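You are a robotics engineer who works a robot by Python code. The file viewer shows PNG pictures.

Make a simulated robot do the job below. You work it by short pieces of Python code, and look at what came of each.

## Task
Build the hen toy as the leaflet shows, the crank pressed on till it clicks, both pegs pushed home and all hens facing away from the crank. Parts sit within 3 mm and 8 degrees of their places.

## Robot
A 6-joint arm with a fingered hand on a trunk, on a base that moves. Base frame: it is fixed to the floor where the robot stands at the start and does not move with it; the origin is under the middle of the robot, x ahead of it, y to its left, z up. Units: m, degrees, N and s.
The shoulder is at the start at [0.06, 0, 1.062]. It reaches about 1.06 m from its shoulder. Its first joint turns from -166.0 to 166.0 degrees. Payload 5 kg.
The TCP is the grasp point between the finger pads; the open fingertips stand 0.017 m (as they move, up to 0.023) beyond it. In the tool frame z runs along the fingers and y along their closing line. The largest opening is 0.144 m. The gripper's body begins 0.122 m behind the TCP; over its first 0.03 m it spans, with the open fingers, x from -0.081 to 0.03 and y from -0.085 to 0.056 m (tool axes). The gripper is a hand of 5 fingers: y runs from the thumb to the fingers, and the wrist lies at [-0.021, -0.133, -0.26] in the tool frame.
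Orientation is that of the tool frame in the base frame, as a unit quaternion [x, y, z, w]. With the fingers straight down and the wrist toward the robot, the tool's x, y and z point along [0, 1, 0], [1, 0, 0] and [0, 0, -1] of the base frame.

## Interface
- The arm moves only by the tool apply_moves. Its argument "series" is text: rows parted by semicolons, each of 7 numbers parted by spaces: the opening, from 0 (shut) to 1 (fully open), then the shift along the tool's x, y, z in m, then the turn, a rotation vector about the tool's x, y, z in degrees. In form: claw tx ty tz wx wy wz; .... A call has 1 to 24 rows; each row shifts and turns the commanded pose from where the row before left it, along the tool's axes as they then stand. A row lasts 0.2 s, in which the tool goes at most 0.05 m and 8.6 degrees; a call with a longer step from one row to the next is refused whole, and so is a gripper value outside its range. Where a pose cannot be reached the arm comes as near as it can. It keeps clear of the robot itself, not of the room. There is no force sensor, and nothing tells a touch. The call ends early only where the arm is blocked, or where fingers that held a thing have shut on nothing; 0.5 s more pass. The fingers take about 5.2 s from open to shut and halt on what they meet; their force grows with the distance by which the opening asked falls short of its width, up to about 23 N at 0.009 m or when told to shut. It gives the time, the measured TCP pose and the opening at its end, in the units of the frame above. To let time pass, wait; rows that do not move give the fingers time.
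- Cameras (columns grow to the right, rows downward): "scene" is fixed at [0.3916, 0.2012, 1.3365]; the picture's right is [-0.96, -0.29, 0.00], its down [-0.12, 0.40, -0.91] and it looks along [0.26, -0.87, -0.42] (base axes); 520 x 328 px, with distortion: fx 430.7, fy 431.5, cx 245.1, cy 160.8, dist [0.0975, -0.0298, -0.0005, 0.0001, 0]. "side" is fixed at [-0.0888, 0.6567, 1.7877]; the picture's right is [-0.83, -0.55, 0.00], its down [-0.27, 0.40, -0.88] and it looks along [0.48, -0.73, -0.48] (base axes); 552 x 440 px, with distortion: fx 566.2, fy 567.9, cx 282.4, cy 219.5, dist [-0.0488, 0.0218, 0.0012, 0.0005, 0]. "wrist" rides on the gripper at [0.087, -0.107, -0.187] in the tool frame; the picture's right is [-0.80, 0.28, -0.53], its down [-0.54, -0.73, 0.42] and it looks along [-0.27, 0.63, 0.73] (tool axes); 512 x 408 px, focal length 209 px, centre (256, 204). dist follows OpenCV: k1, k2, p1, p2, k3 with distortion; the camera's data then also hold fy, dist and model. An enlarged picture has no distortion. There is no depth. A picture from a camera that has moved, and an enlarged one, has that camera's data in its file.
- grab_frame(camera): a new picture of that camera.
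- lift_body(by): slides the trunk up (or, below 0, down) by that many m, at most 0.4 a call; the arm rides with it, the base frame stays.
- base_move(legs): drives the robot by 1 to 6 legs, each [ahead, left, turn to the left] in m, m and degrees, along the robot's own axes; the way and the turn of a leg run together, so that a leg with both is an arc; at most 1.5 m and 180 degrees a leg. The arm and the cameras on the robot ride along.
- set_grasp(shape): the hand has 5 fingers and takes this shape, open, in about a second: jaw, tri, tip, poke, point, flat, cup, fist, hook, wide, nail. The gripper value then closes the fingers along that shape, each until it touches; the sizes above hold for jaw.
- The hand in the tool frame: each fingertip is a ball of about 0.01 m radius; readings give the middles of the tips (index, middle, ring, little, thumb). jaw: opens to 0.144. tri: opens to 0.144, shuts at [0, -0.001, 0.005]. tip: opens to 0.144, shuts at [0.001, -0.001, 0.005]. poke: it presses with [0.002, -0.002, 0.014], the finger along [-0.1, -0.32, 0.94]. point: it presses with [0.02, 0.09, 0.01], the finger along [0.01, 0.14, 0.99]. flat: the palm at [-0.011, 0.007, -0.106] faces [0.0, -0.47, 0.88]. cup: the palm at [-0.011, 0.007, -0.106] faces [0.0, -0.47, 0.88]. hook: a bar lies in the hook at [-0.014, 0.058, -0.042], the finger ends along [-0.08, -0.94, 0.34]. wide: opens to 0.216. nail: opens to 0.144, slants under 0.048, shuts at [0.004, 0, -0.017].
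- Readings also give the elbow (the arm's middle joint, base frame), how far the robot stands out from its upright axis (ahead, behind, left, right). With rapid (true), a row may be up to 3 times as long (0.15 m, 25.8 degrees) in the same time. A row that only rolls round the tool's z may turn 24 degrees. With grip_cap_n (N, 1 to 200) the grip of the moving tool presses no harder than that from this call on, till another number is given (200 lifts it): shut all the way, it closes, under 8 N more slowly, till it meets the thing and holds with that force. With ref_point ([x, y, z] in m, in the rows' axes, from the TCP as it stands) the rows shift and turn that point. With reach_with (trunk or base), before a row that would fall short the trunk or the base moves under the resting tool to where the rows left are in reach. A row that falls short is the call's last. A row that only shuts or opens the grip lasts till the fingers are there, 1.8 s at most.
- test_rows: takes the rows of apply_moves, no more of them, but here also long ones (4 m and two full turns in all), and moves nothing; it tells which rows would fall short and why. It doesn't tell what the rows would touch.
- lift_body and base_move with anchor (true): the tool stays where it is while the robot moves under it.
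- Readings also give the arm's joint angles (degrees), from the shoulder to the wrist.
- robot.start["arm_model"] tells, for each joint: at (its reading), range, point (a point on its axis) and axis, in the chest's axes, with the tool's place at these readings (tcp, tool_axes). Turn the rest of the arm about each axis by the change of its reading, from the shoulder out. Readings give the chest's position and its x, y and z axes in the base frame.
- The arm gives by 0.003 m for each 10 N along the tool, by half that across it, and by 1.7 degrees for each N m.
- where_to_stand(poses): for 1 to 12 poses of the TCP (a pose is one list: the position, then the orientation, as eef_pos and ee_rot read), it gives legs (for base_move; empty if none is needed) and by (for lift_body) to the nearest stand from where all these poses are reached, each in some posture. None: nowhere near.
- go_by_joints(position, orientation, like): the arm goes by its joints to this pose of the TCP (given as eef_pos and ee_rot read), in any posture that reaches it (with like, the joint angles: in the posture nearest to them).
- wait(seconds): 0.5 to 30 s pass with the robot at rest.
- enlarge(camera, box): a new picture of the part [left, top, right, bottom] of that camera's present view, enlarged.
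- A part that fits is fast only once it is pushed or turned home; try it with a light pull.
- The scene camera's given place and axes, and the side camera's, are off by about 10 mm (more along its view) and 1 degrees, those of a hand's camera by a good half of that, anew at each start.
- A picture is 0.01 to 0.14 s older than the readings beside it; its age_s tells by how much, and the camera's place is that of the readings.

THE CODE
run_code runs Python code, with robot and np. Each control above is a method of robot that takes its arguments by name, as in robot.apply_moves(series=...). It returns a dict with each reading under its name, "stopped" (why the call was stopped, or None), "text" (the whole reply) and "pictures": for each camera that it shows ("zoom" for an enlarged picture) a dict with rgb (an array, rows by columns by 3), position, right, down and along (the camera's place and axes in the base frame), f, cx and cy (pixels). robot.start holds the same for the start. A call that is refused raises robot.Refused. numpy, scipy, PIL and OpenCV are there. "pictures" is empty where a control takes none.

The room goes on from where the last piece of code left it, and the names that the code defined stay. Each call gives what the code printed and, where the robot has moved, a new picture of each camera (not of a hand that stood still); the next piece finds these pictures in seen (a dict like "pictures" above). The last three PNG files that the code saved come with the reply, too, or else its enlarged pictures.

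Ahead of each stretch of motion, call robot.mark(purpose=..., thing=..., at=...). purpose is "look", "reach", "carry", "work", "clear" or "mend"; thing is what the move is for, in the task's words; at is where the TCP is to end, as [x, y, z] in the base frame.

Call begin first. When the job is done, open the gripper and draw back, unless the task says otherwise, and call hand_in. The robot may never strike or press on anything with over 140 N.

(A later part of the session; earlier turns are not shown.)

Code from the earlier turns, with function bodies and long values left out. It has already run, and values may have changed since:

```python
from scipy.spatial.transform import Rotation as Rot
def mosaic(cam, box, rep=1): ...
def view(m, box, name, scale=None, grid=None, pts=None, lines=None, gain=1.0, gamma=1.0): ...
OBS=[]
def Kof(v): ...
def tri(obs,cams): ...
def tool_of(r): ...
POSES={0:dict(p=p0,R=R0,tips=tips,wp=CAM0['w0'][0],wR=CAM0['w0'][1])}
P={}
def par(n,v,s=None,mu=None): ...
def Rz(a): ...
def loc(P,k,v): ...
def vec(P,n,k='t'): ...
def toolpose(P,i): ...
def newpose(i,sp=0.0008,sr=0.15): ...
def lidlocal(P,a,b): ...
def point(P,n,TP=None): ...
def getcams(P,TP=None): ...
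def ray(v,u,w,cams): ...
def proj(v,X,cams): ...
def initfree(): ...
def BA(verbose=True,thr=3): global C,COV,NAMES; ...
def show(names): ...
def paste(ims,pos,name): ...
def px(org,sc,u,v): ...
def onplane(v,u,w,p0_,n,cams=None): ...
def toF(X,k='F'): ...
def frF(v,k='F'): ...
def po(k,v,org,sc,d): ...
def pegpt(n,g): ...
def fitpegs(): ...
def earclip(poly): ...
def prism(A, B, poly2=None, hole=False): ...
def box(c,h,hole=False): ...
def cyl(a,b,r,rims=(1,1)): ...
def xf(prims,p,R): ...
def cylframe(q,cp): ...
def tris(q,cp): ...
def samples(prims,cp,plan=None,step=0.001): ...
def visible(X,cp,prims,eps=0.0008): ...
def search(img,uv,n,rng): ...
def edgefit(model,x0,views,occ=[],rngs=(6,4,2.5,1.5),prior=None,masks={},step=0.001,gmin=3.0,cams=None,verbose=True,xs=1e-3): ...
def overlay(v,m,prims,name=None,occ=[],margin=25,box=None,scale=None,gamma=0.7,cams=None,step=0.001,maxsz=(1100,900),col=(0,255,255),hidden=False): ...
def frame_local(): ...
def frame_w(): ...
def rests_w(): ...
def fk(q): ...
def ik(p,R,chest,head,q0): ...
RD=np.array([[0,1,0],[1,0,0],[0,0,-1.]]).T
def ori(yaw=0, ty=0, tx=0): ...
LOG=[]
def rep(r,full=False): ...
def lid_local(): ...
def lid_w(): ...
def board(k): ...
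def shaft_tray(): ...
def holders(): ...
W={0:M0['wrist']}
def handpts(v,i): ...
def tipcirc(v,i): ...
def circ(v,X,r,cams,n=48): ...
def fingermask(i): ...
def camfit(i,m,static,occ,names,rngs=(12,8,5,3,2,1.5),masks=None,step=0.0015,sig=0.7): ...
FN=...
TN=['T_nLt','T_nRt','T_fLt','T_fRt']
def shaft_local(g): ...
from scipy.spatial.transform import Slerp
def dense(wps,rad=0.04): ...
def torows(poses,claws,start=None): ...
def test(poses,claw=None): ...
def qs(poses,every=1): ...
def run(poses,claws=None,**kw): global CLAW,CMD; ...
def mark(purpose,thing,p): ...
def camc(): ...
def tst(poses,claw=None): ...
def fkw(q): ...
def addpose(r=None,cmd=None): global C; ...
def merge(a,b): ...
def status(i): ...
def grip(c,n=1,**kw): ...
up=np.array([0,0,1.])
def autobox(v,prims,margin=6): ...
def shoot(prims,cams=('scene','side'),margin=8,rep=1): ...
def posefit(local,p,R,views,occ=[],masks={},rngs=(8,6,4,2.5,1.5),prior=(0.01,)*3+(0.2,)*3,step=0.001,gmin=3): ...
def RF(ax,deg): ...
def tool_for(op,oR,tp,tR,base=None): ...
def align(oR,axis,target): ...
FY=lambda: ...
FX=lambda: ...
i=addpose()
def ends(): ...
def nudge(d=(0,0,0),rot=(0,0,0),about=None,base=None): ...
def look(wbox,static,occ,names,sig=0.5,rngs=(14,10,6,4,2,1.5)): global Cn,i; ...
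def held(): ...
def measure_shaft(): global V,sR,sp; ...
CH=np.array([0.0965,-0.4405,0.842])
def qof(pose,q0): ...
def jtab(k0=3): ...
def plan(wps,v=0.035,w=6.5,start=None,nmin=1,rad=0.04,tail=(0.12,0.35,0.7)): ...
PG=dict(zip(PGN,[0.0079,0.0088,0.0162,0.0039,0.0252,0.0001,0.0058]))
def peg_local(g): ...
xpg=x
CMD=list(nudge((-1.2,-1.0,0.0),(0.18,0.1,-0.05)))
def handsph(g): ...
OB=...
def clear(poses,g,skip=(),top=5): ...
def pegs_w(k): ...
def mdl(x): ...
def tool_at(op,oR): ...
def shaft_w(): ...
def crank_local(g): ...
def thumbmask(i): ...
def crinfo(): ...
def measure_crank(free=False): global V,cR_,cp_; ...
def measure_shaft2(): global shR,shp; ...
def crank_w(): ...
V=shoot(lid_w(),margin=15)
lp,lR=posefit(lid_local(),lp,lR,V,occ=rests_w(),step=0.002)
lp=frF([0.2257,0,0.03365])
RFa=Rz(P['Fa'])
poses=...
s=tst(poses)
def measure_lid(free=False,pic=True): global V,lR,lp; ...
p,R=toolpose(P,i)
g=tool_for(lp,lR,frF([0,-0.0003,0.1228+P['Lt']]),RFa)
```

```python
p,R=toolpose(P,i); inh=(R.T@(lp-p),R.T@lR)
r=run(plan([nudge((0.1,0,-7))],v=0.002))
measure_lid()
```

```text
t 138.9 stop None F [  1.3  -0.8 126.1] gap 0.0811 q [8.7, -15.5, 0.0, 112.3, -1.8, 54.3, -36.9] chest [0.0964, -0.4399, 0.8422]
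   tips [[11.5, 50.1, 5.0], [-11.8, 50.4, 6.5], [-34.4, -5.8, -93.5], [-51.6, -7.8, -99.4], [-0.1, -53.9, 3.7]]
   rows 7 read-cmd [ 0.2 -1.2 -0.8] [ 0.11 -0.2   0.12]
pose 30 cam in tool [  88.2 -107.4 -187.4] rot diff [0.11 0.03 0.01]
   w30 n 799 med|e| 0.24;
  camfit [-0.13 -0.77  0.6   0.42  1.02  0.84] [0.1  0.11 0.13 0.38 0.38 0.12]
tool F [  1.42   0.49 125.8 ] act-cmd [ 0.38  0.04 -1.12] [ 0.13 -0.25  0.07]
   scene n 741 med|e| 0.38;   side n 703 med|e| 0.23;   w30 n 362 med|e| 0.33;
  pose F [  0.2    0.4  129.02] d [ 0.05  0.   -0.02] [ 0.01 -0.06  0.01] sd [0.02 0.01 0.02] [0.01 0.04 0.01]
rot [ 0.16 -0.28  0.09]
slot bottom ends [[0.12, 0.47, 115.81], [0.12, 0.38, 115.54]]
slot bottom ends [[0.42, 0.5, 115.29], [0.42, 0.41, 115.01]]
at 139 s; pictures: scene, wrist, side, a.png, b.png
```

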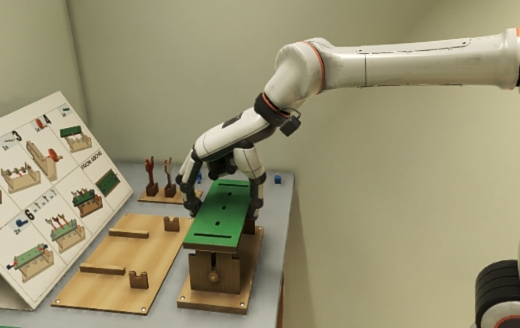

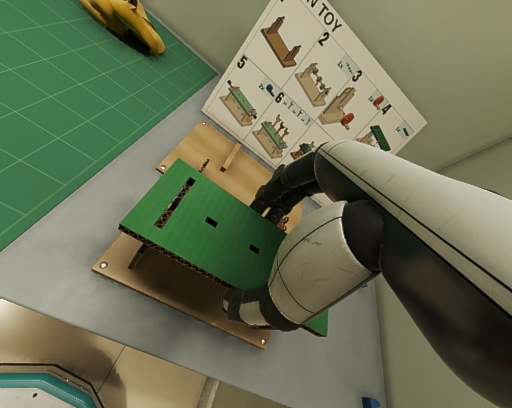

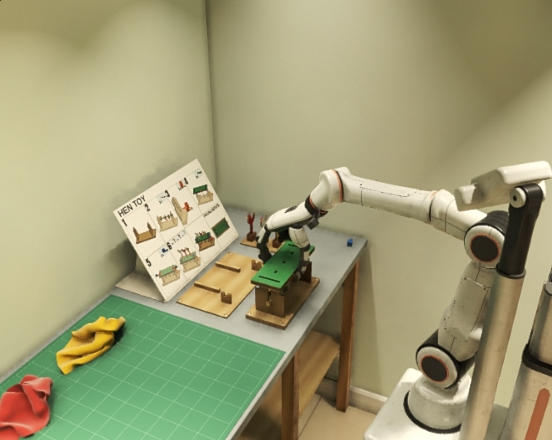

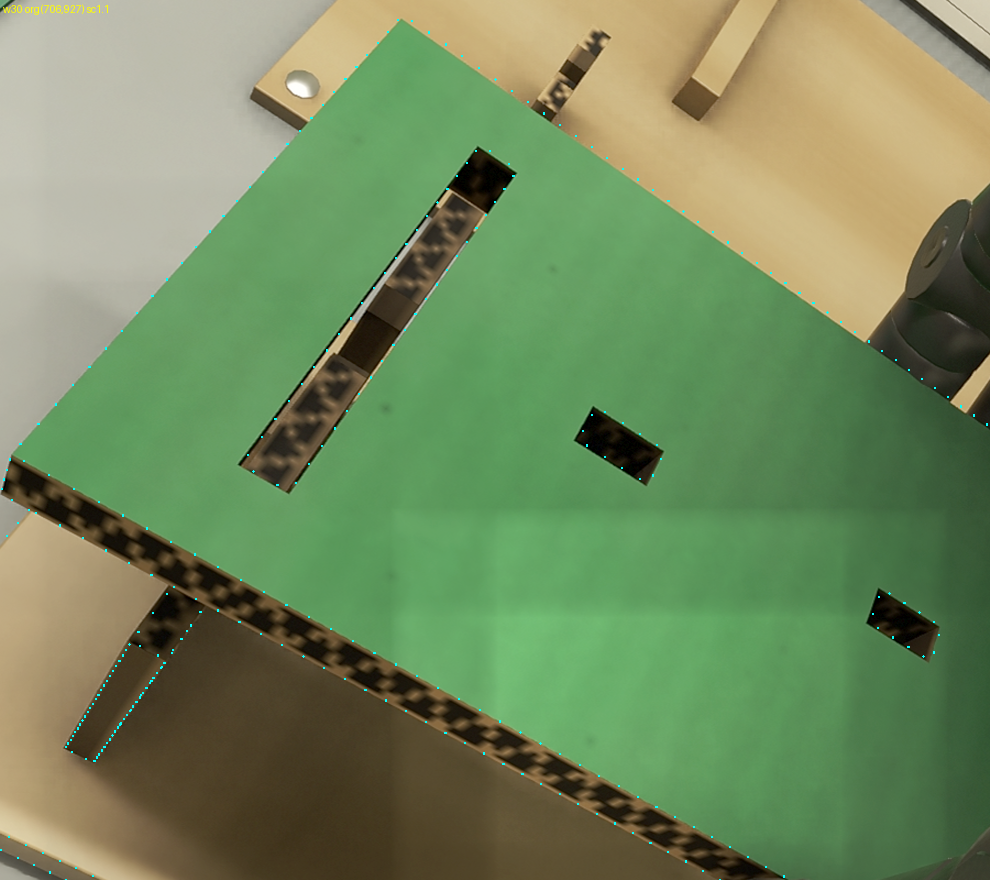

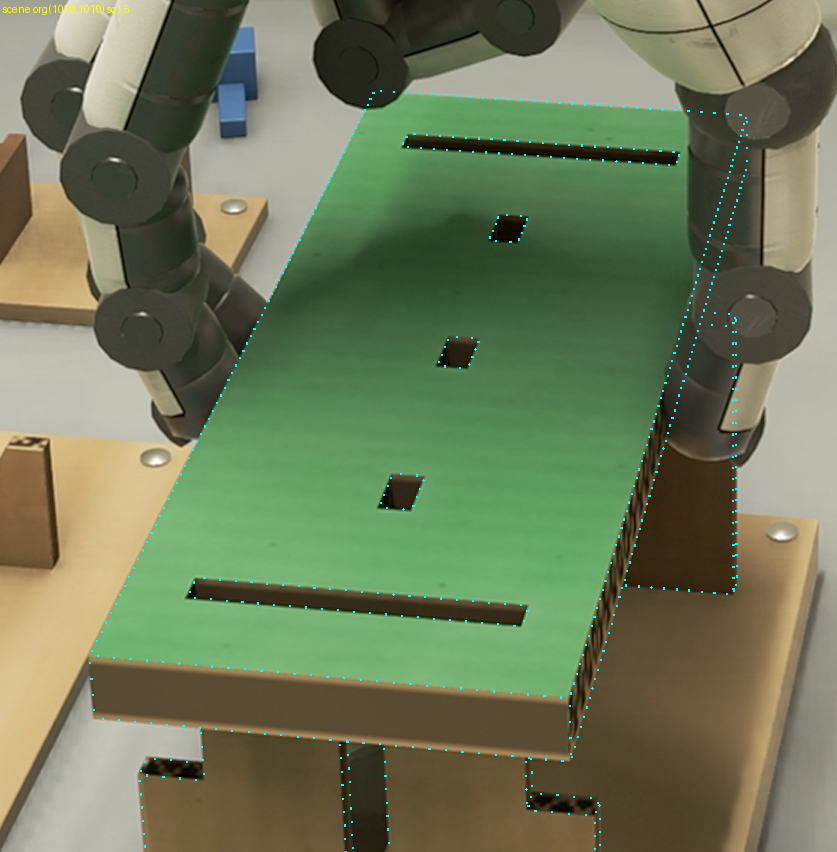

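```python
r=run(plan([nudge((-0.3,-0.45,-4),(-0.1,0.2,-0.05),lp),nudge((-0.4,-0.6,-28.2),(-0.15,0.28,-0.08),lp)],v=0.004,rad=0.002))
measure_lid()
```

```text
t 140.9 stop None F [  1.3  -0.7 100.7] gap 0.081 q [8.7, -15.1, 0.0, 115.5, -0.3, 50.5, -36.7] chest [0.0964, -0.4399, 0.8422]
   tips [[11.5, 50.1, 5.0], [-11.8, 50.4, 6.5], [-34.4, -5.8, -93.5], [-51.6, -7.8, -99.4], [-0.1, -53.9, 3.7]]
   rows 10 read-cmd [ 0.7 -0.5  2. ] [ 0.21 -0.07  0.19]
pose 31 cam in tool [  87.3 -108.2 -186.6] rot diff [ 0.07  0.1  -0.05]
   w31 n 822 med|e| 0.25;
  camfit [-0.35 -0.23  1.65  0.91 -0.37 -0.07] [0.06 0.05 0.08 0.22 0.23 0.12]
tool F [ 0.9  -0.41 98.79] act-cmd [ 0.28 -0.25  0.07] [ 0.2  -0.    0.17]
   scene n 644 med|e| 0.27;   side n 616 med|e| 0.33;   w31 n 384 med|e| 0.26;
  pose F [ -0.22  -0.34 101.73] d [ 0.11  0.15 -0.31] [-0.05  0.02 -0.08] sd [0.02 0.02 0.03] [0.02 0.04 0.01]
rot [0.03 0.33 0.01]
slot bottom ends [[-0.31, -0.35, 88.0], [-0.31, -0.36, 88.32]]
slot bottom ends [[-0.28, -0.32, 87.92], [-0.28, -0.33, 88.24]]
at 141 s; pictures: scene, wrist, side, a.png, b.png
```

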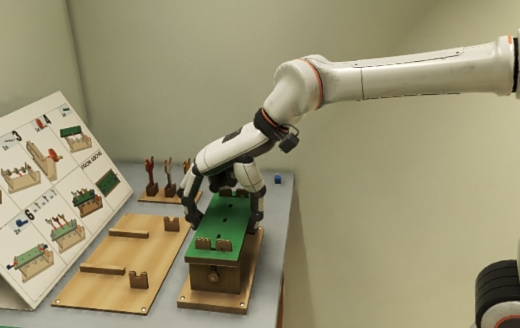

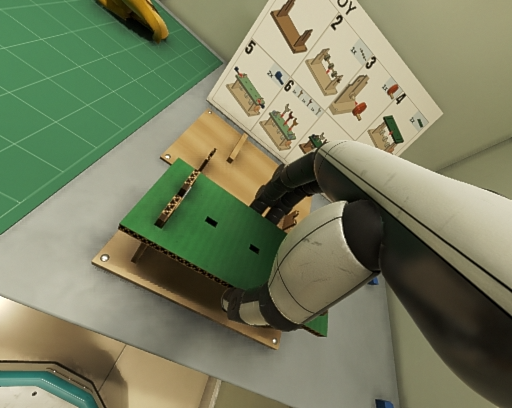

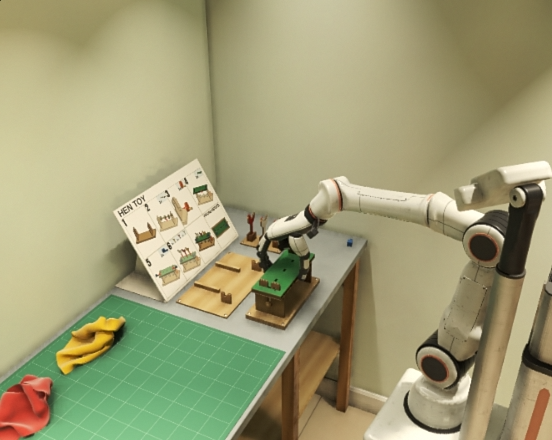

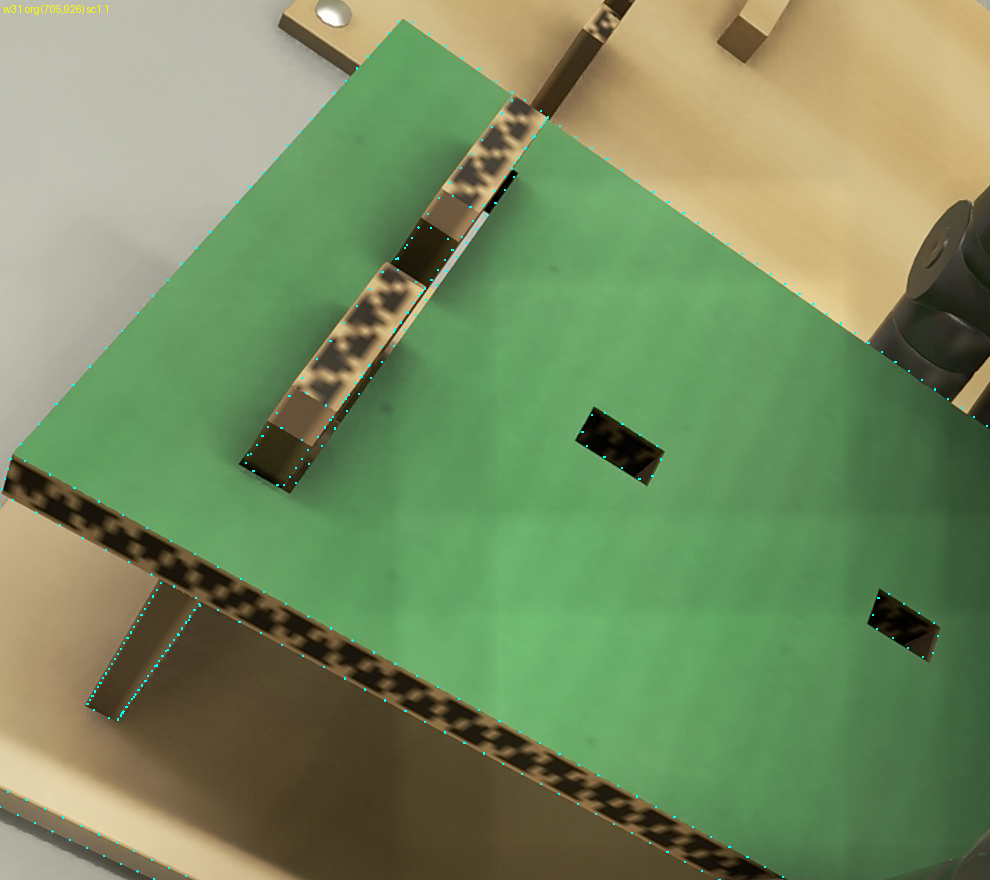

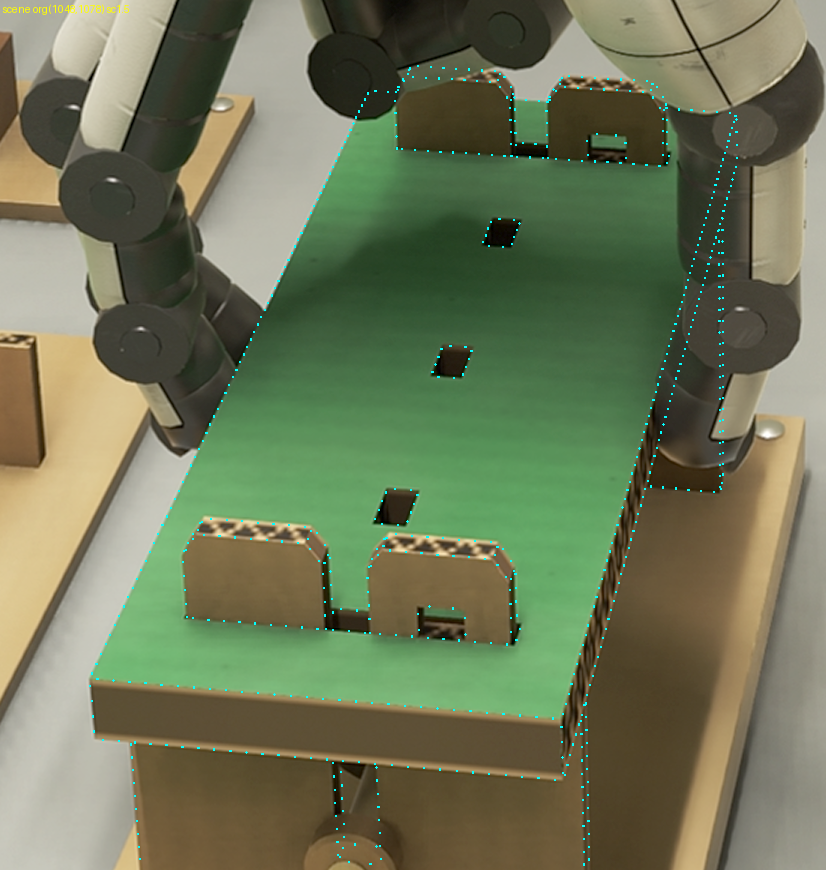

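```python
r=run(plan([nudge((0.15,0.2,-1.6),(0,-0.2,0),lp)],v=0.002,nmin=2))
measure_lid(free=True)
mark('clear','lid',CMD[0]+0.07*up)
r=grip(0.108/0.144)
measure_lid(free=True)
```

```text
t 141.8 stop None F [  1.6  -0.5 100.2] gap 0.081 q [8.6, -15.2, 0.0, 115.8, 0.1, 49.9, -36.7] chest [0.0962, -0.4399, 0.8423]
   tips [[12.0, 49.3, 4.7], [-11.8, 50.4, 6.5], [-34.4, -5.8, -93.5], [-51.6, -7.8, -99.4], [-0.1, -53.9, 3.7]]
   rows 4 read-cmd [ 0.8 -0.5  3.1] [ 0.18 -0.2   0.2 ]
pose 32 cam in tool [  87.  -107.7 -185.8] rot diff [ 0.11  0.08 -0.07]
   w32 n 844 med|e| 0.26;
  camfit [-0.17 -0.44  1.32  1.35 -1.15  0.21] [0.06 0.05 0.08 0.22 0.23 0.12]
tool F [ 1.16 -0.3  98.19] act-cmd [ 0.37 -0.34  1.07] [ 0.17 -0.09  0.15]
   scene n 649 med|e| 0.31;   side n 630 med|e| 0.32;   w32 n 367 med|e| 0.27;
  pose F [ -0.35  -0.31 101.4 ] d [-0.14  0.04 -0.33] [ 0.01 -0.51 -0.01] sd [0.02 0.02 0.03] [0.02 0.04 0.01]
rot [ 0.04 -0.18 -0.  ]
slot bottom ends [[-0.31, -0.31, 87.94], [-0.31, -0.31, 87.76]]
slot bottom ends [[-0.32, -0.28, 87.81], [-0.32, -0.28, 87.63]]
t 143.5 stop None F [ 0.7 -0.3 96.5] gap 0.1077 q [8.6, -15.1, 0.0, 115.9, 0.0, 49.9, -36.7] chest [0.0964, -0.4399, 0.8422]
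   tips [[11.6, 63.7, 6.0], [-12.0, 64.3, 5.8], [-35.3, -9.8, -80.1], [-51.8, -9.8, -89.3], [-0.5, -65.8, 3.6]]
   rows 1 read-cmd [-0.1 -0.3 -0.6] [ 0.27 -0.12  0.2 ]
pose 33 cam in tool [  86.5 -107.2 -188.2] rot diff [-0.09  0.19 -0.06]
   w33 n 749 med|e| 0.28;
  camfit [-0.54 -0.7   0.48  1.22 -0.44  0.21] [0.06 0.05 0.08 0.23 0.24 0.13]
tool F [ 0.94 -0.22 96.61] act-cmd [ 0.15 -0.26 -0.5 ] [0.17 0.01 0.15]
   scene n 716 med|e| 0.32;   side n 650 med|e| 0.35;   w33 n 407 med|e| 0.25;
  pose F [ -0.55  -0.27 101.37] d [-0.19  0.04 -0.02] [-0.01  0.04 -0.  ] sd [0.02 0.02 0.03] [0.02 0.04 0.01]
rot [ 0.03 -0.14 -0.  ]
slot bottom ends [[-0.51, -0.28, 87.87], [-0.51, -0.27, 87.74]]
slot bottom ends [[-0.52, -0.25, 87.79], [-0.52, -0.24, 87.65]]
at 144 s; pictures: scene, wrist, side, a.png, b.png
```

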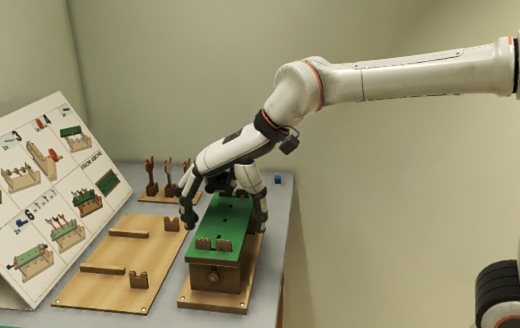

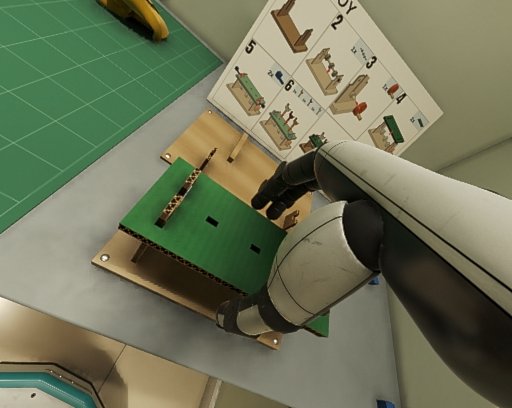

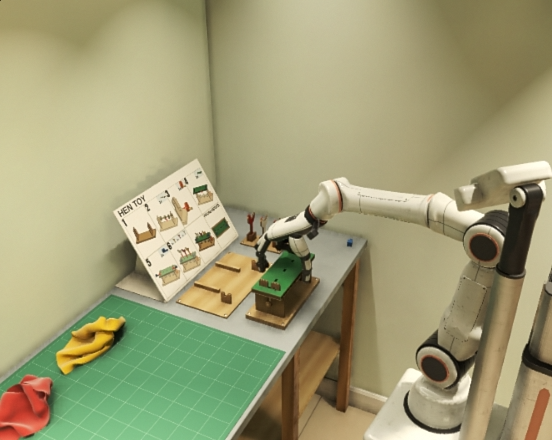

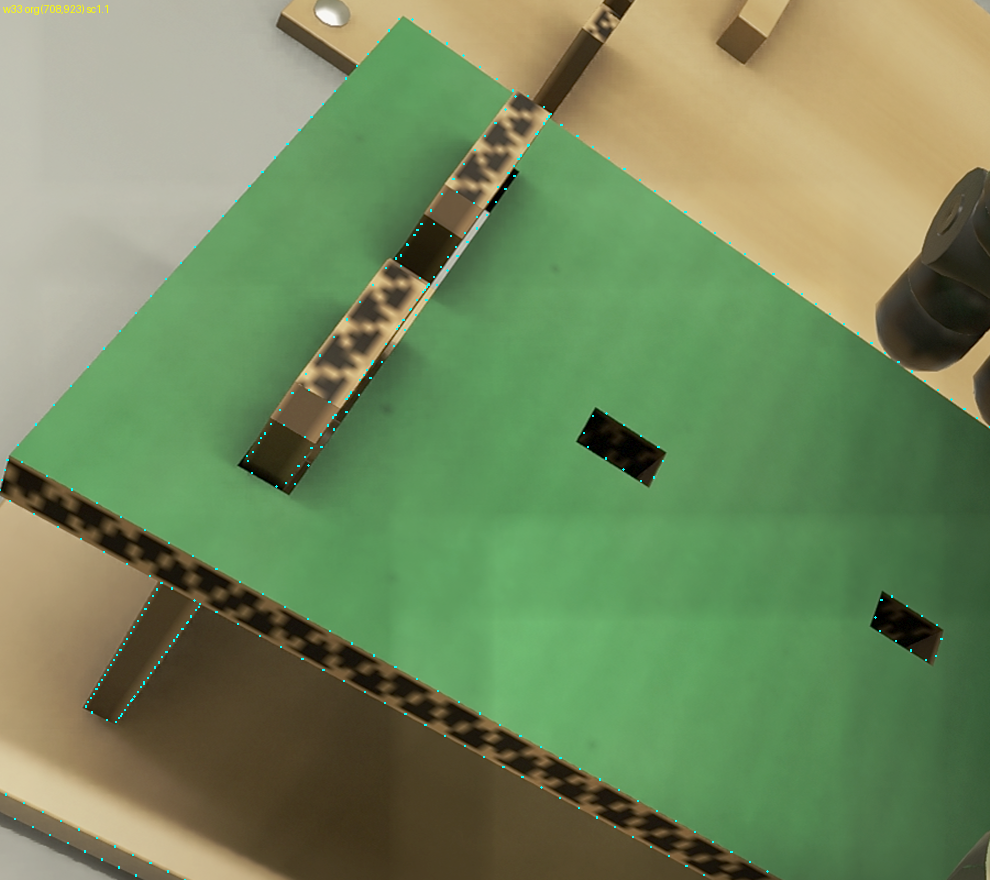

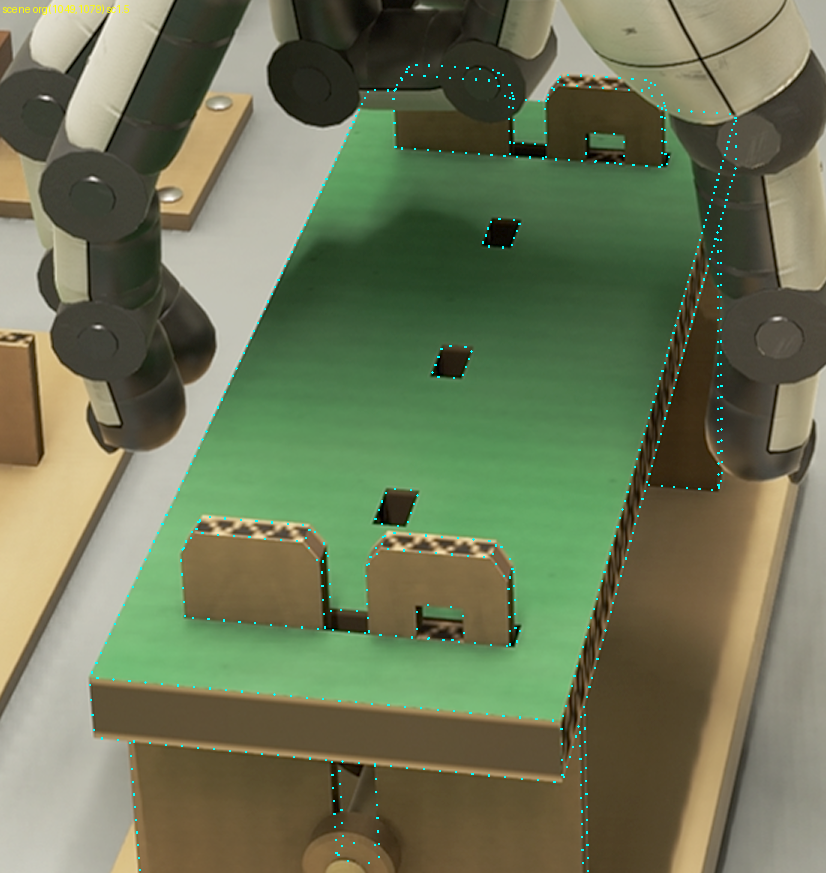

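```python
def lid_f(): return xf(lid_local(),lp,lR)
OB['lid']=([-.045,-.117,.087],[.044,.117,.1014])
r=robot.lift_body(by=0.06); rep(r); CMD[0]=CMD[0]+0.06*up; CH=CH+0.06*up
r=robot.set_grasp(shape='tip'); rep(r); CLAW=1.0
look([80,130,390,408],frame_w()+board('T')+lid_f(),shaft_w()+rests_w()+crank_w(),FN+TN)
def refit_pegs(ks=(1,2),wrist=True):
    global V
    for k in ks:
        V=shoot(pegs_w(k),margin=8)
        if wrist: V[f'w{i}']=W[i]
        def mdl(x): return xf(peg_local(PG),frF([x[0],x[1],0]),Rz(P['Fa']+x[2]))
        x,sd=edgefit(mdl,xpg[3*k-3:3*k],V,rngs=(6,4,3,2,1.5),prior=[0.01,0.01,0.3],masks={f'w{i}':fingermask(i)}); print('peg',k,(x*1000).round(2),'was',(xpg[3*k-3:3*k]*1000).round(2)); xpg[3*k-3:3*k]=x
        paste([overlay(v,V[v],mdl(x),maxsz=(400,400),step=0.002) for v in V],[(0,0),(405,0),(810,0)],'ab'[k-1]+'.png')
refit_pegs(wrist=False)
```

```text
t 144.8 stop None F [  0.    0.4 155.7] gap 0.1077 q [8.6, -15.1, 0.0, 116.0, 0.1, 49.7, -36.6] chest [0.0968, -0.4398, 0.902]
   tips [[11.6, 63.7, 6.0], [-12.0, 64.3, 5.8], [-35.3, -10.1, -79.5], [-50.8, -11.2, -88.1], [-0.5, -65.8, 3.6]]
t 145.7 stop None F [  2.5  -0.6 156.9] gap 0.1332 q [8.6, -15.2, 0.0, 116.0, 0.1, 49.8, -36.6] chest [0.0968, -0.4398, 0.902]
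   tips [[0.5, 80.7, 4.4], [-12.9, -4.8, -64.9], [-35.3, -10.1, -79.5], [-50.8, -11.2, -88.1], [0.3, -83.3, 2.0]]
pose 34 cam in tool [  88.  -108.  -186.7] rot diff [ 0.07  0.08 -0.09]
   w34 n 1394 med|e| 0.25;
  camfit [ 0.89  0.09  0.69 -0.24  0.01  0.44] [0.04 0.06 0.06 0.24 0.15 0.13]
tool F [  0.99  -0.07 155.98] act-cmd [ 0.2  -0.11 -1.14] [ 0.16 -0.08  0.12]
   scene n 173 med|e| 0.12;   side n 101 med|e| 0.72;
peg 1 [ 152.19 -363.63  276.14] was [ 152.51 -364.19  279.4 ]
   scene n 152 med|e| 0.18;   side n 170 med|e| 0.23;
peg 2 [ -67.72 -368.58 3332.45] was [ -67.66 -369.09 3329.43]
at 165 s; pictures: scene, wrist, side, a.png, b.png
```

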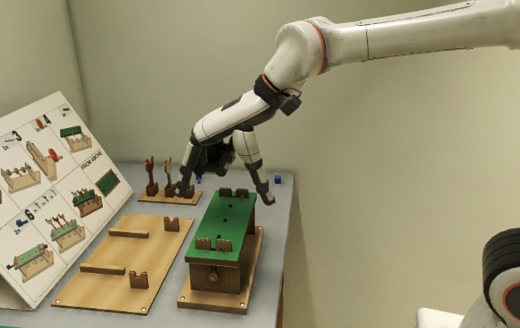

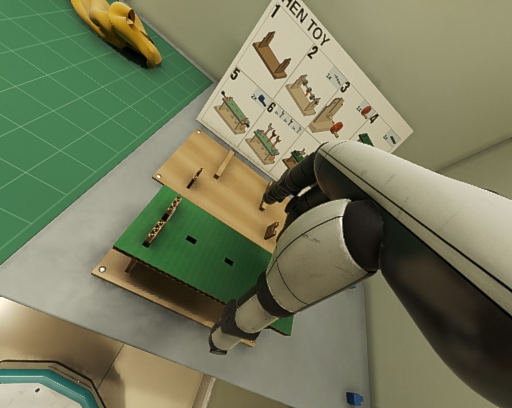

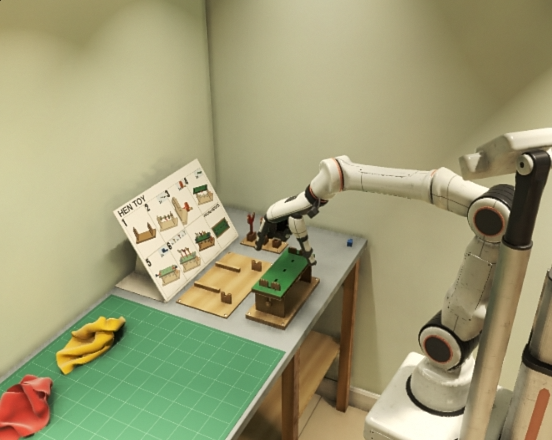

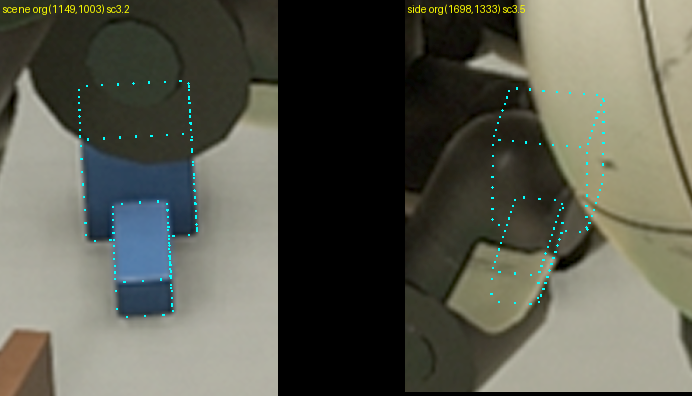

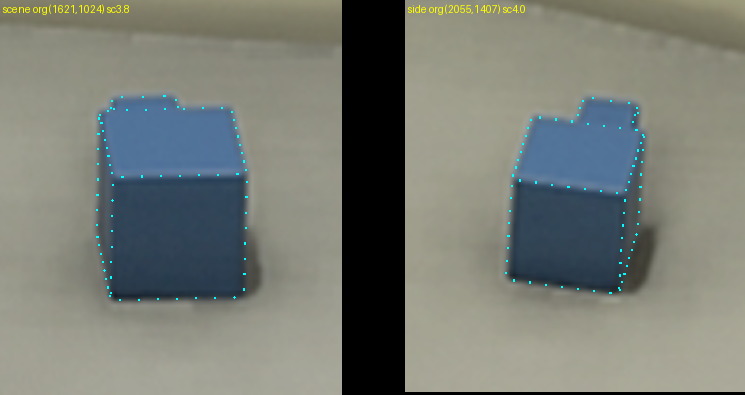

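```python
xpg[:6]=np.array([152.51,-364.1,279.4,-67.68,-368.9,3330.5])/1000
def pegpose(k): return frF([*xpg[3*k-3:3*k-1],0]),Rz(P['Fa']+xpg[3*k-1])
pp,pR=pegpose(2)
def ori2(yaw,ty,tx): return Rz(P['Fa']+np.radians(yaw))@Rot.from_euler('y',-ty,degrees=True).as_matrix()@Rot.from_euler('x',tx,degrees=True).as_matrix()@RD
Rg=ori2(np.degrees(xpg[5])-180,2,-22); PIN=np.array([0.0005,-0.0013,0.0045])
pg=pp+pR@[0,-0.002,0.0118]-Rg@PIN
mid=Slerp([0,1],Rot.from_matrix([CMD[1],Rg]))
poses=plan([(frF([-0.035,-0.2,0.175]),mid(0.6).as_matrix(),0.08),(pg+0.09*up+0.01*FY(),Rg,0.04),(pg+0.02*up,Rg)],v=0.028,nmin=22,tail=(0.08,0.2,0.45,0.75))
print(len(poses),qs(poses,4)); print(clear(poses,np.linspace(0.144,0.032,len(poses)),top=6)); s=tst(poses); print(s)
PT2=(frF([-0.01804,0.095+PG['hl'],0.1018]),RFa@Rz(np.pi))
put=tool_for(pp,pR,*PT2,base=(pg,Rg)); print(qs([put,nudge((0,30,0),base=put),nudge((0,-100,45),base=put),nudge((0,-50,45),base=put)]),clear([put],0.011),'|',clear([(pg,Rg)],0.03))
```

```text
22 [[   9.  -15.  116.   -0.   50.  -38.    0.]
 [  20.  -14.  114.    6.   52.  -57.    0.]
 [  31.  -10.  110.   13.   53.  -77.    0.]
 [  41.   -3.  108.   21.   52.  -96.    0.]
 [  48.    5.  106.   31.   49. -114.    0.]
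 [  49.   10.  109.   39.   44. -122.    0.]]
peg2 10 (thumb,row21); table 20 (thumb,row21); wall 28 (little,row21); tab2 38 (index,row4); lid 52 (index,row3); W2 66 (index,row4)
every row is in reach
[[-26. -18. 125. -56.  52.  19.   0.]
 [-31. -16. 124. -59.  56.  23.   0.]
 [ -8. -21. 122. -39.  48.  -6.   0.]
 [-17. -21. 122. -47.  53.   4.   0.]] tab1 -1 (thumb,row0); lid 0 (thumb,row0); W1 16 (thumb,row0); base 87 (thumb,row0); table 102 (thumb,row0) | table -0 (thumb,row0); peg2 2 (thumb,row0); wall 28 (little,row0); rack 149 (index,row0); peg1 154 (middle,row0)
at 168 s; pictures: scene, wrist, side
```

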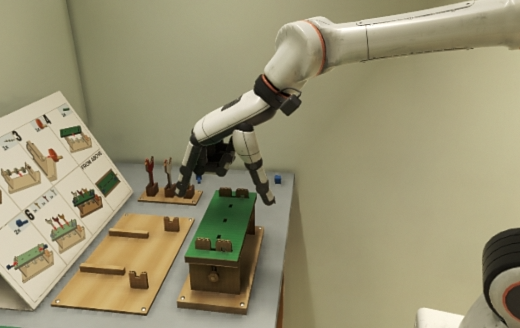

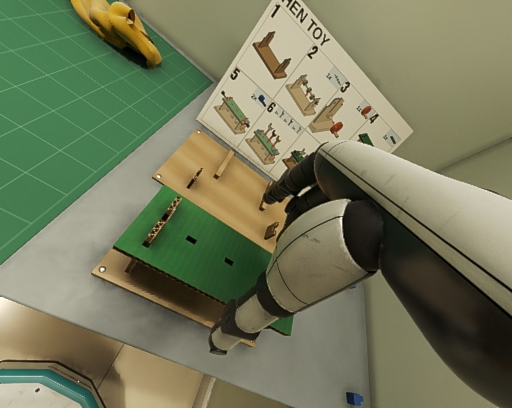

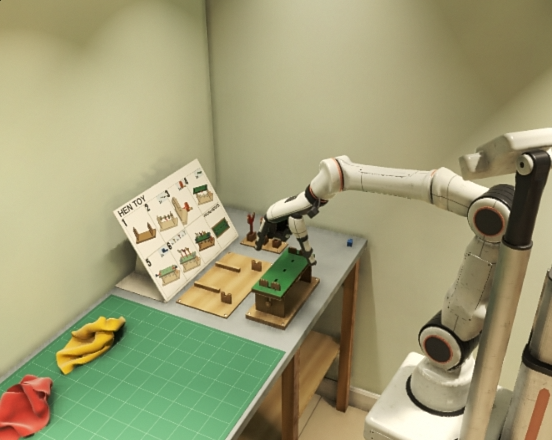

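```python
mark('reach','peg',pg)
r=run(poses,0.031/0.144)
def rel_fit(local,op,oR,wbox,prior=(0.01,)*3+(0.003,0.003,0.05),rngs=(16,10,6,4,2.5,1.5),fixed=True):
    # hand pose from the readings, then the thing as the wrist camera sees it
    global i,V
    i=addpose(); v=f'w{i}'; W[i]=mosaic('wrist',wbox or autobox(v,xf(local,op,oR),14)); status(i)
    V=shoot(xf(local,op,oR),margin=12) if fixed else {}
    q,Q=posefit(local,op,oR,{v:W[i]},masks={v:fingermask(i)},prior=prior,rngs=rngs,step=0.0006,gmin=1.5)
    ims=[overlay(u,V[u],xf(local,op,oR),maxsz=(400,500),step=0.002,margin=45) for u in V]+[overlay(v,W[i],xf(local,q,Q),maxsz=(500,500),step=0.002,margin=60,gamma=0.55)]
    paste(ims,[(0,0),(405,0),(810,0)][:len(ims)],'a.png'); return q,Q
q_,Q_=rel_fit(peg_local(PG),pp,pR,None)
```

```text
t 173.5 stop None F [ -65.9 -367.2   34.9] gap 0.0338 q [49.5, 9.9, 0.0, 109.0, 40.1, 43.5, -122.2] chest [0.0954, -0.4404, 0.9026]
   tips [[7.1, 24.6, 6.6], [-16.7, -4.7, -66.1], [-35.3, -10.1, -79.5], [-51.2, -11.8, -88.2], [0.4, -25.6, 2.9]]
   rows 22 read-cmd [ 1.2 -1.7 -1.3] [ 0.1  -0.37  0.02]
pose 35 cam in tool [  88.6 -106.6 -188.6] rot diff [-0.05  0.17 -0.08]
tool F [ -66.1  -366.24   35.28] act-cmd [ 1.05 -0.72 -0.92] [ 0.08 -0.28 -0.02]
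   w35 n 194 med|e| 0.28;
  pose F [ -68.   -368.51   -0.36] d [-0.32  0.39 -0.36] [-0.02  0.01 -0.16] sd [0.34 0.3  0.39] [0.16 0.16 0.31]
at 173 s; pictures: scene, wrist, side, a.png
```

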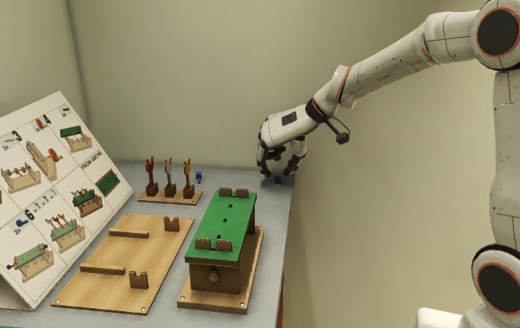

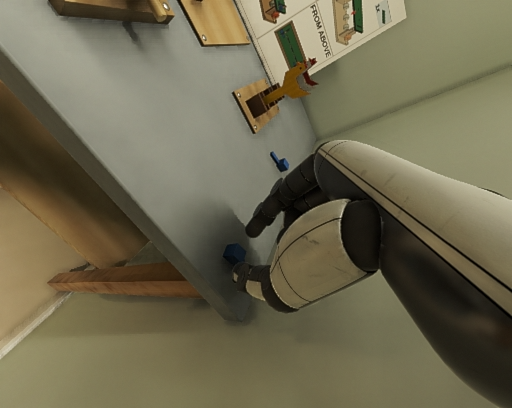

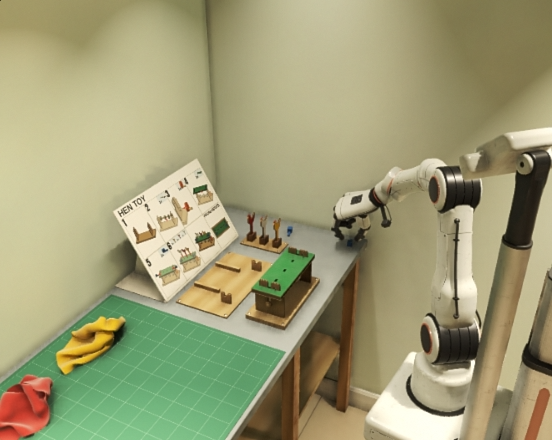

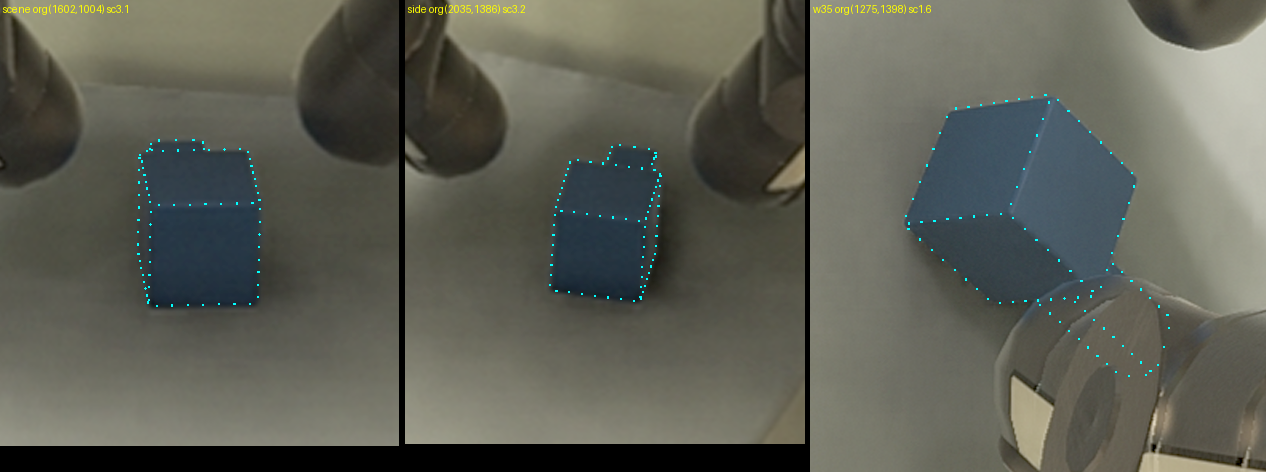

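```python
mh=mosaic('scene',[245,115,331,190]); ms=mosaic('side',[315,185,400,255]); mw=mosaic('wrist',[225,140,340,290])
paste([view(mh,[1490,720,1900,1130],None,scale=1.6,gamma=0.5,lines=tipcirc('scene',i)),view(mw,[1380,860,2000,1700],None,scale=0.9,gamma=0.45,lines=tipcirc(f'w{i}',i))],[(0,0),(660,0)],'a.png')
for l in LOG[-45:]:
    if l['shape']=='tip': print(l['time'],l['finger_gap'],(np.array(l['fingertips'])[:2]*1000).round(1).tolist())
```

```text
7.3 0.1359 [[0.3, 81.6, 4.1], [-13.0, -4.8, -64.8]]
33.4 0.1359 [[0.3, 81.6, 4.1], [-12.5, -5.0, -67.0]]
50.5 0.0423 [[0.1, 32.9, 6.5], [-12.1, -4.8, -67.0]]
52.0 0.0411 [[0.1, 29.4, 4.8], [-12.1, -4.8, -67.0]]
53.5 0.0304 [[0.7, 25.0, 5.4], [-12.1, -5.2, -77.2]]
55.6 0.0301 [[0.7, 25.0, 5.4], [-11.5, -2.6, -83.4]]
58.5 0.0301 [[0.7, 25.0, 5.4], [-11.5, -2.6, -83.4]]
59.6 0.0301 [[0.7, 25.0, 5.4], [-11.5, -2.6, -83.4]]
60.3 0.0301 [[0.7, 25.0, 5.4], [-11.5, -2.6, -83.4]]
61.9 0.0301 [[0.7, 25.0, 5.4], [-11.5, -2.6, -83.4]]
64.2 0.03 [[0.7, 25.0, 5.4], [-11.5, -2.6, -83.4]]
65.7 0.0474 [[0.1, 34.2, 5.9], [-12.3, -6.5, -68.5]]
70.7 0.0242 [[1.3, 22.1, 6.4], [-12.0, -4.8, -66.7]]
72.9 0.0242 [[1.3, 22.1, 6.4], [-12.0, -4.8, -66.7]]
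74.6 0.0053 [[2.1, 11.0, 5.5], [-11.6, -4.6, -76.7]]
79.0 0.0043 [[2.1, 11.0, 5.5], [-12.4, -3.2, -84.4]]
81.2 0.0043 [[2.1, 11.0, 5.5], [-12.4, -3.2, -84.4]]
81.9 0.0043 [[2.1, 11.0, 5.5], [-12.4, -3.2, -84.4]]
83.4 0.0043 [[2.1, 11.0, 5.5], [-12.4, -3.2, -84.4]]
84.9 0.0059 [[2.1, 11.0, 5.5], [-12.4, -3.2, -84.4]]
86.6 0.0048 [[2.1, 11.0, 5.5], [-12.4, -3.2, -84.4]]
88.9 0.0045 [[2.1, 11.0, 5.5], [-12.4, -3.2, -84.4]]
90.3 0.0041 [[2.1, 11.0, 5.5], [-12.4, -3.2, -84.4]]
91.7 0.0051 [[2.1, 11.0, 5.5], [-12.4, -3.2, -84.4]]
93.3 0.0049 [[2.1, 11.0, 5.5], [-12.4, -3.2, -84.4]]
95.2 0.0046 [[2.1, 11.0, 5.5], [-12.4, -3.2, -84.4]]
96.5 0.0045 [[2.1, 11.0, 5.5], [-12.4, -3.2, -84.4]]
98.5 0.005 [[2.1, 11.0, 5.5], [-12.4, -3.2, -84.4]]
100.2 0.0257 [[0.3, 24.0, 6.1], [-11.9, -5.4, -67.5]]
104.4 0.1307 [[-0.3, 81.3, 4.1], [-12.8, -5.2, -66.3]]
145.7 0.1332 [[0.5, 80.7, 4.4], [-12.9, -4.8, -64.9]]
173.5 0.0338 [[7.1, 24.6, 6.6], [-16.7, -4.7, -66.1]]
at 173 s; pictures: a.png
```

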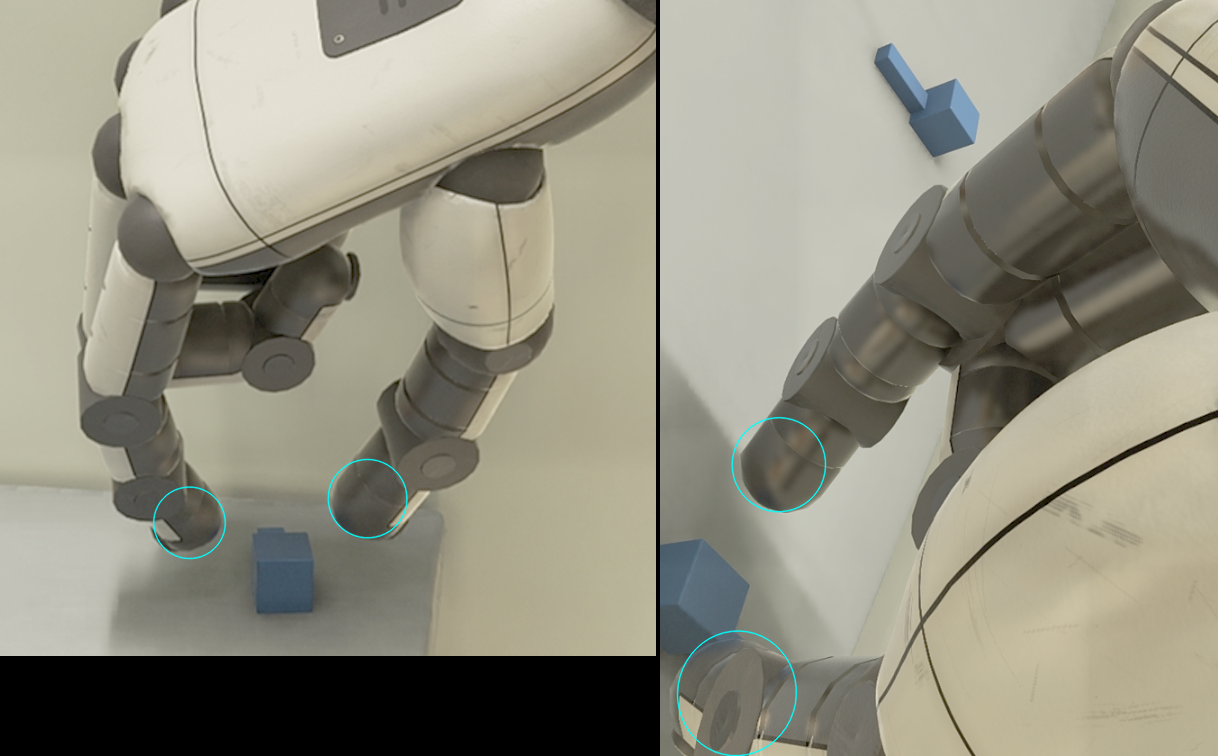

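```python
g=nudge((-0.9,0.8,0.8),base=(pg,Rg))
poses=plan([g],v=0.003,nmin=10)
r=run(poses,[0.052/0.144]*4+[0.027/0.144]*(len(poses)-4))
q_,Q_=rel_fit(peg_local(PG),pp,pR,None)
p,R=toolpose(P,i); print('tips in peg frame',((p+POSES[i]['tips'][[0,4]]@R.T-q_)@Q_*1000).round(1))
```

```text
t 176.4 stop None F [ -66.9 -364.5   16.1] gap 0.034 q [49.6, 11.0, 0.0, 110.6, 43.5, 41.8, -125.3] chest [0.0954, -0.4404, 0.9026]
   tips [[3.8, 21.8, 2.9], [-15.4, -6.7, -74.4], [-34.6, -9.5, -83.5], [-51.2, -11.3, -92.0], [0.9, -11.6, 0.7]]
   rows 10 read-cmd [ 1.1  0.2 -0.9] [ 0.1  -0.37  0.02]
pose 36 cam in tool [  86.5 -107.8 -188.4] rot diff [-0.03  0.28 -0.02]
tool F [ -67.58 -364.6    16.7 ] act-cmd [ 0.48  0.12 -0.31] [ 0.1  -0.23  0.01]
   w36 n 34 med|e| 0.18;
  pose F [ -67.35 -367.39    0.86] d [0.33 1.51 0.86] [-0.01  0.01  2.3 ] sd [0.87 0.6  0.74] [0.17 0.17 1.33]
tips in peg frame [[-22.4  -4.3  12.6]
 [ 11.1  -3.8  14.4]]
at 176 s; pictures: scene, wrist, side, a.png
```

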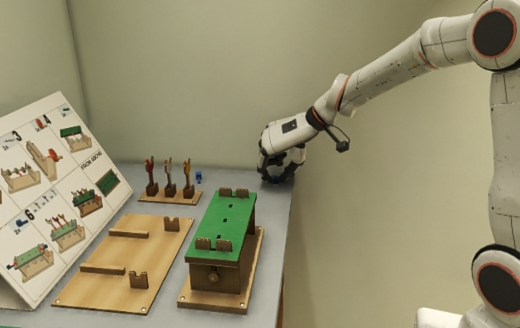

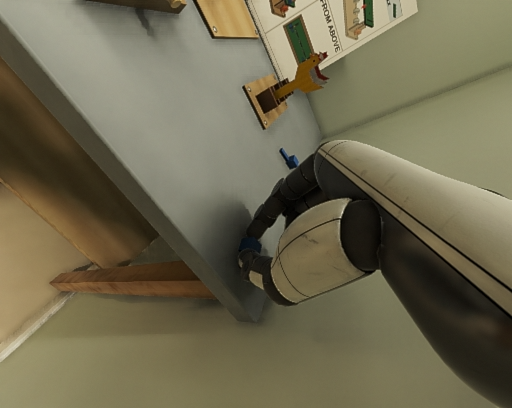

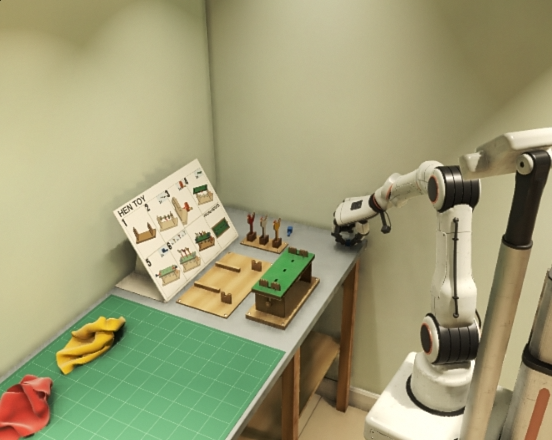

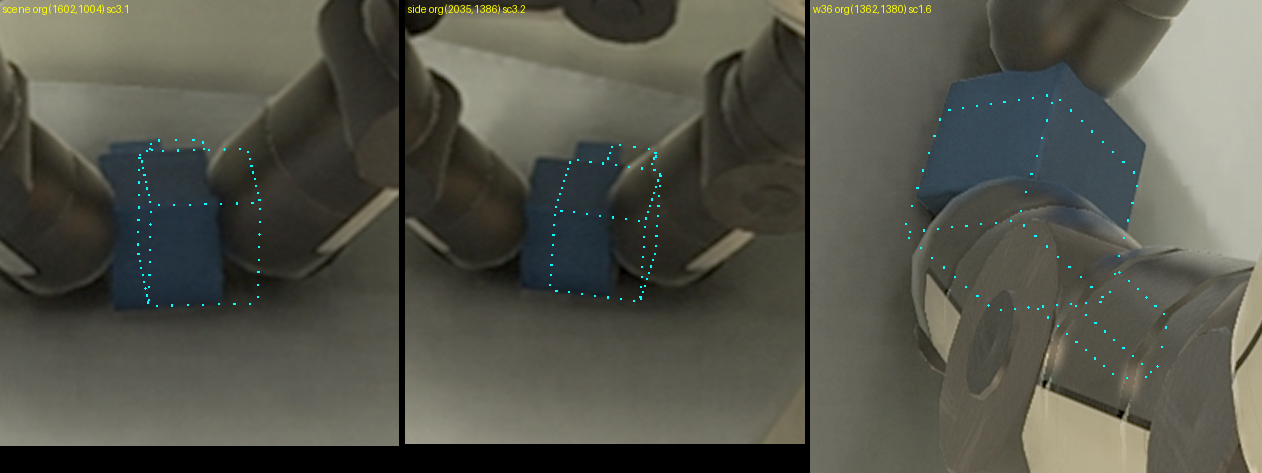

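```python
r=grip(0.0,2,grip_cap_n=15)
i=addpose(); v=f'w{i}'; W[i]=mosaic('wrist',[205,195,300,290]); status(i)
p,R=toolpose(P,i); tm=p+R@POSES[i]['tips'][[0,4]].mean(0); pp=pp+pR[:,0]*((tm-pp)@pR[:,0])
V=shoot(xf(peg_local(PG),pp,pR),margin=12,rep=2); V[v]=W[i]
def showpeg(q,Q,occ=[],margin=40):
    paste([overlay(u,V[u],xf(peg_local(PG),q,Q),occ=occ,maxsz=(400,500),step=0.002,margin=margin*(0.7 if u[0]=='s' else 1.5),gamma=0.55) for u in V],[(0,0),(405,0),(810,0)],'a.png')
showpeg(pp,pR)
```

```text
t 177.3 stop None F [ -66.6 -365.3   16.1] gap 0.0255 q [49.6, 10.9, 0.0, 110.5, 43.3, 41.7, -125.1] chest [0.0954, -0.4403, 0.9026]
   tips [[1.4, 22.2, 4.1], [-12.2, -3.4, -83.4], [-34.7, -8.1, -91.7], [-51.9, -8.3, -99.5], [-0.4, -13.2, 1.8]]
   rows 2 read-cmd [ 1.5 -0.6 -0.9] [ 0.1  -0.21 -0.01]
pose 37 cam in tool [  87.3 -107.4 -187.3] rot diff [-0.08  0.04 -0.04]
tool F [ -66.84 -365.23   16.19] act-cmd [ 1.22 -0.51 -0.81] [ 0.06 -0.18 -0.03]
at 177 s; pictures: scene, wrist, side, a.png
```

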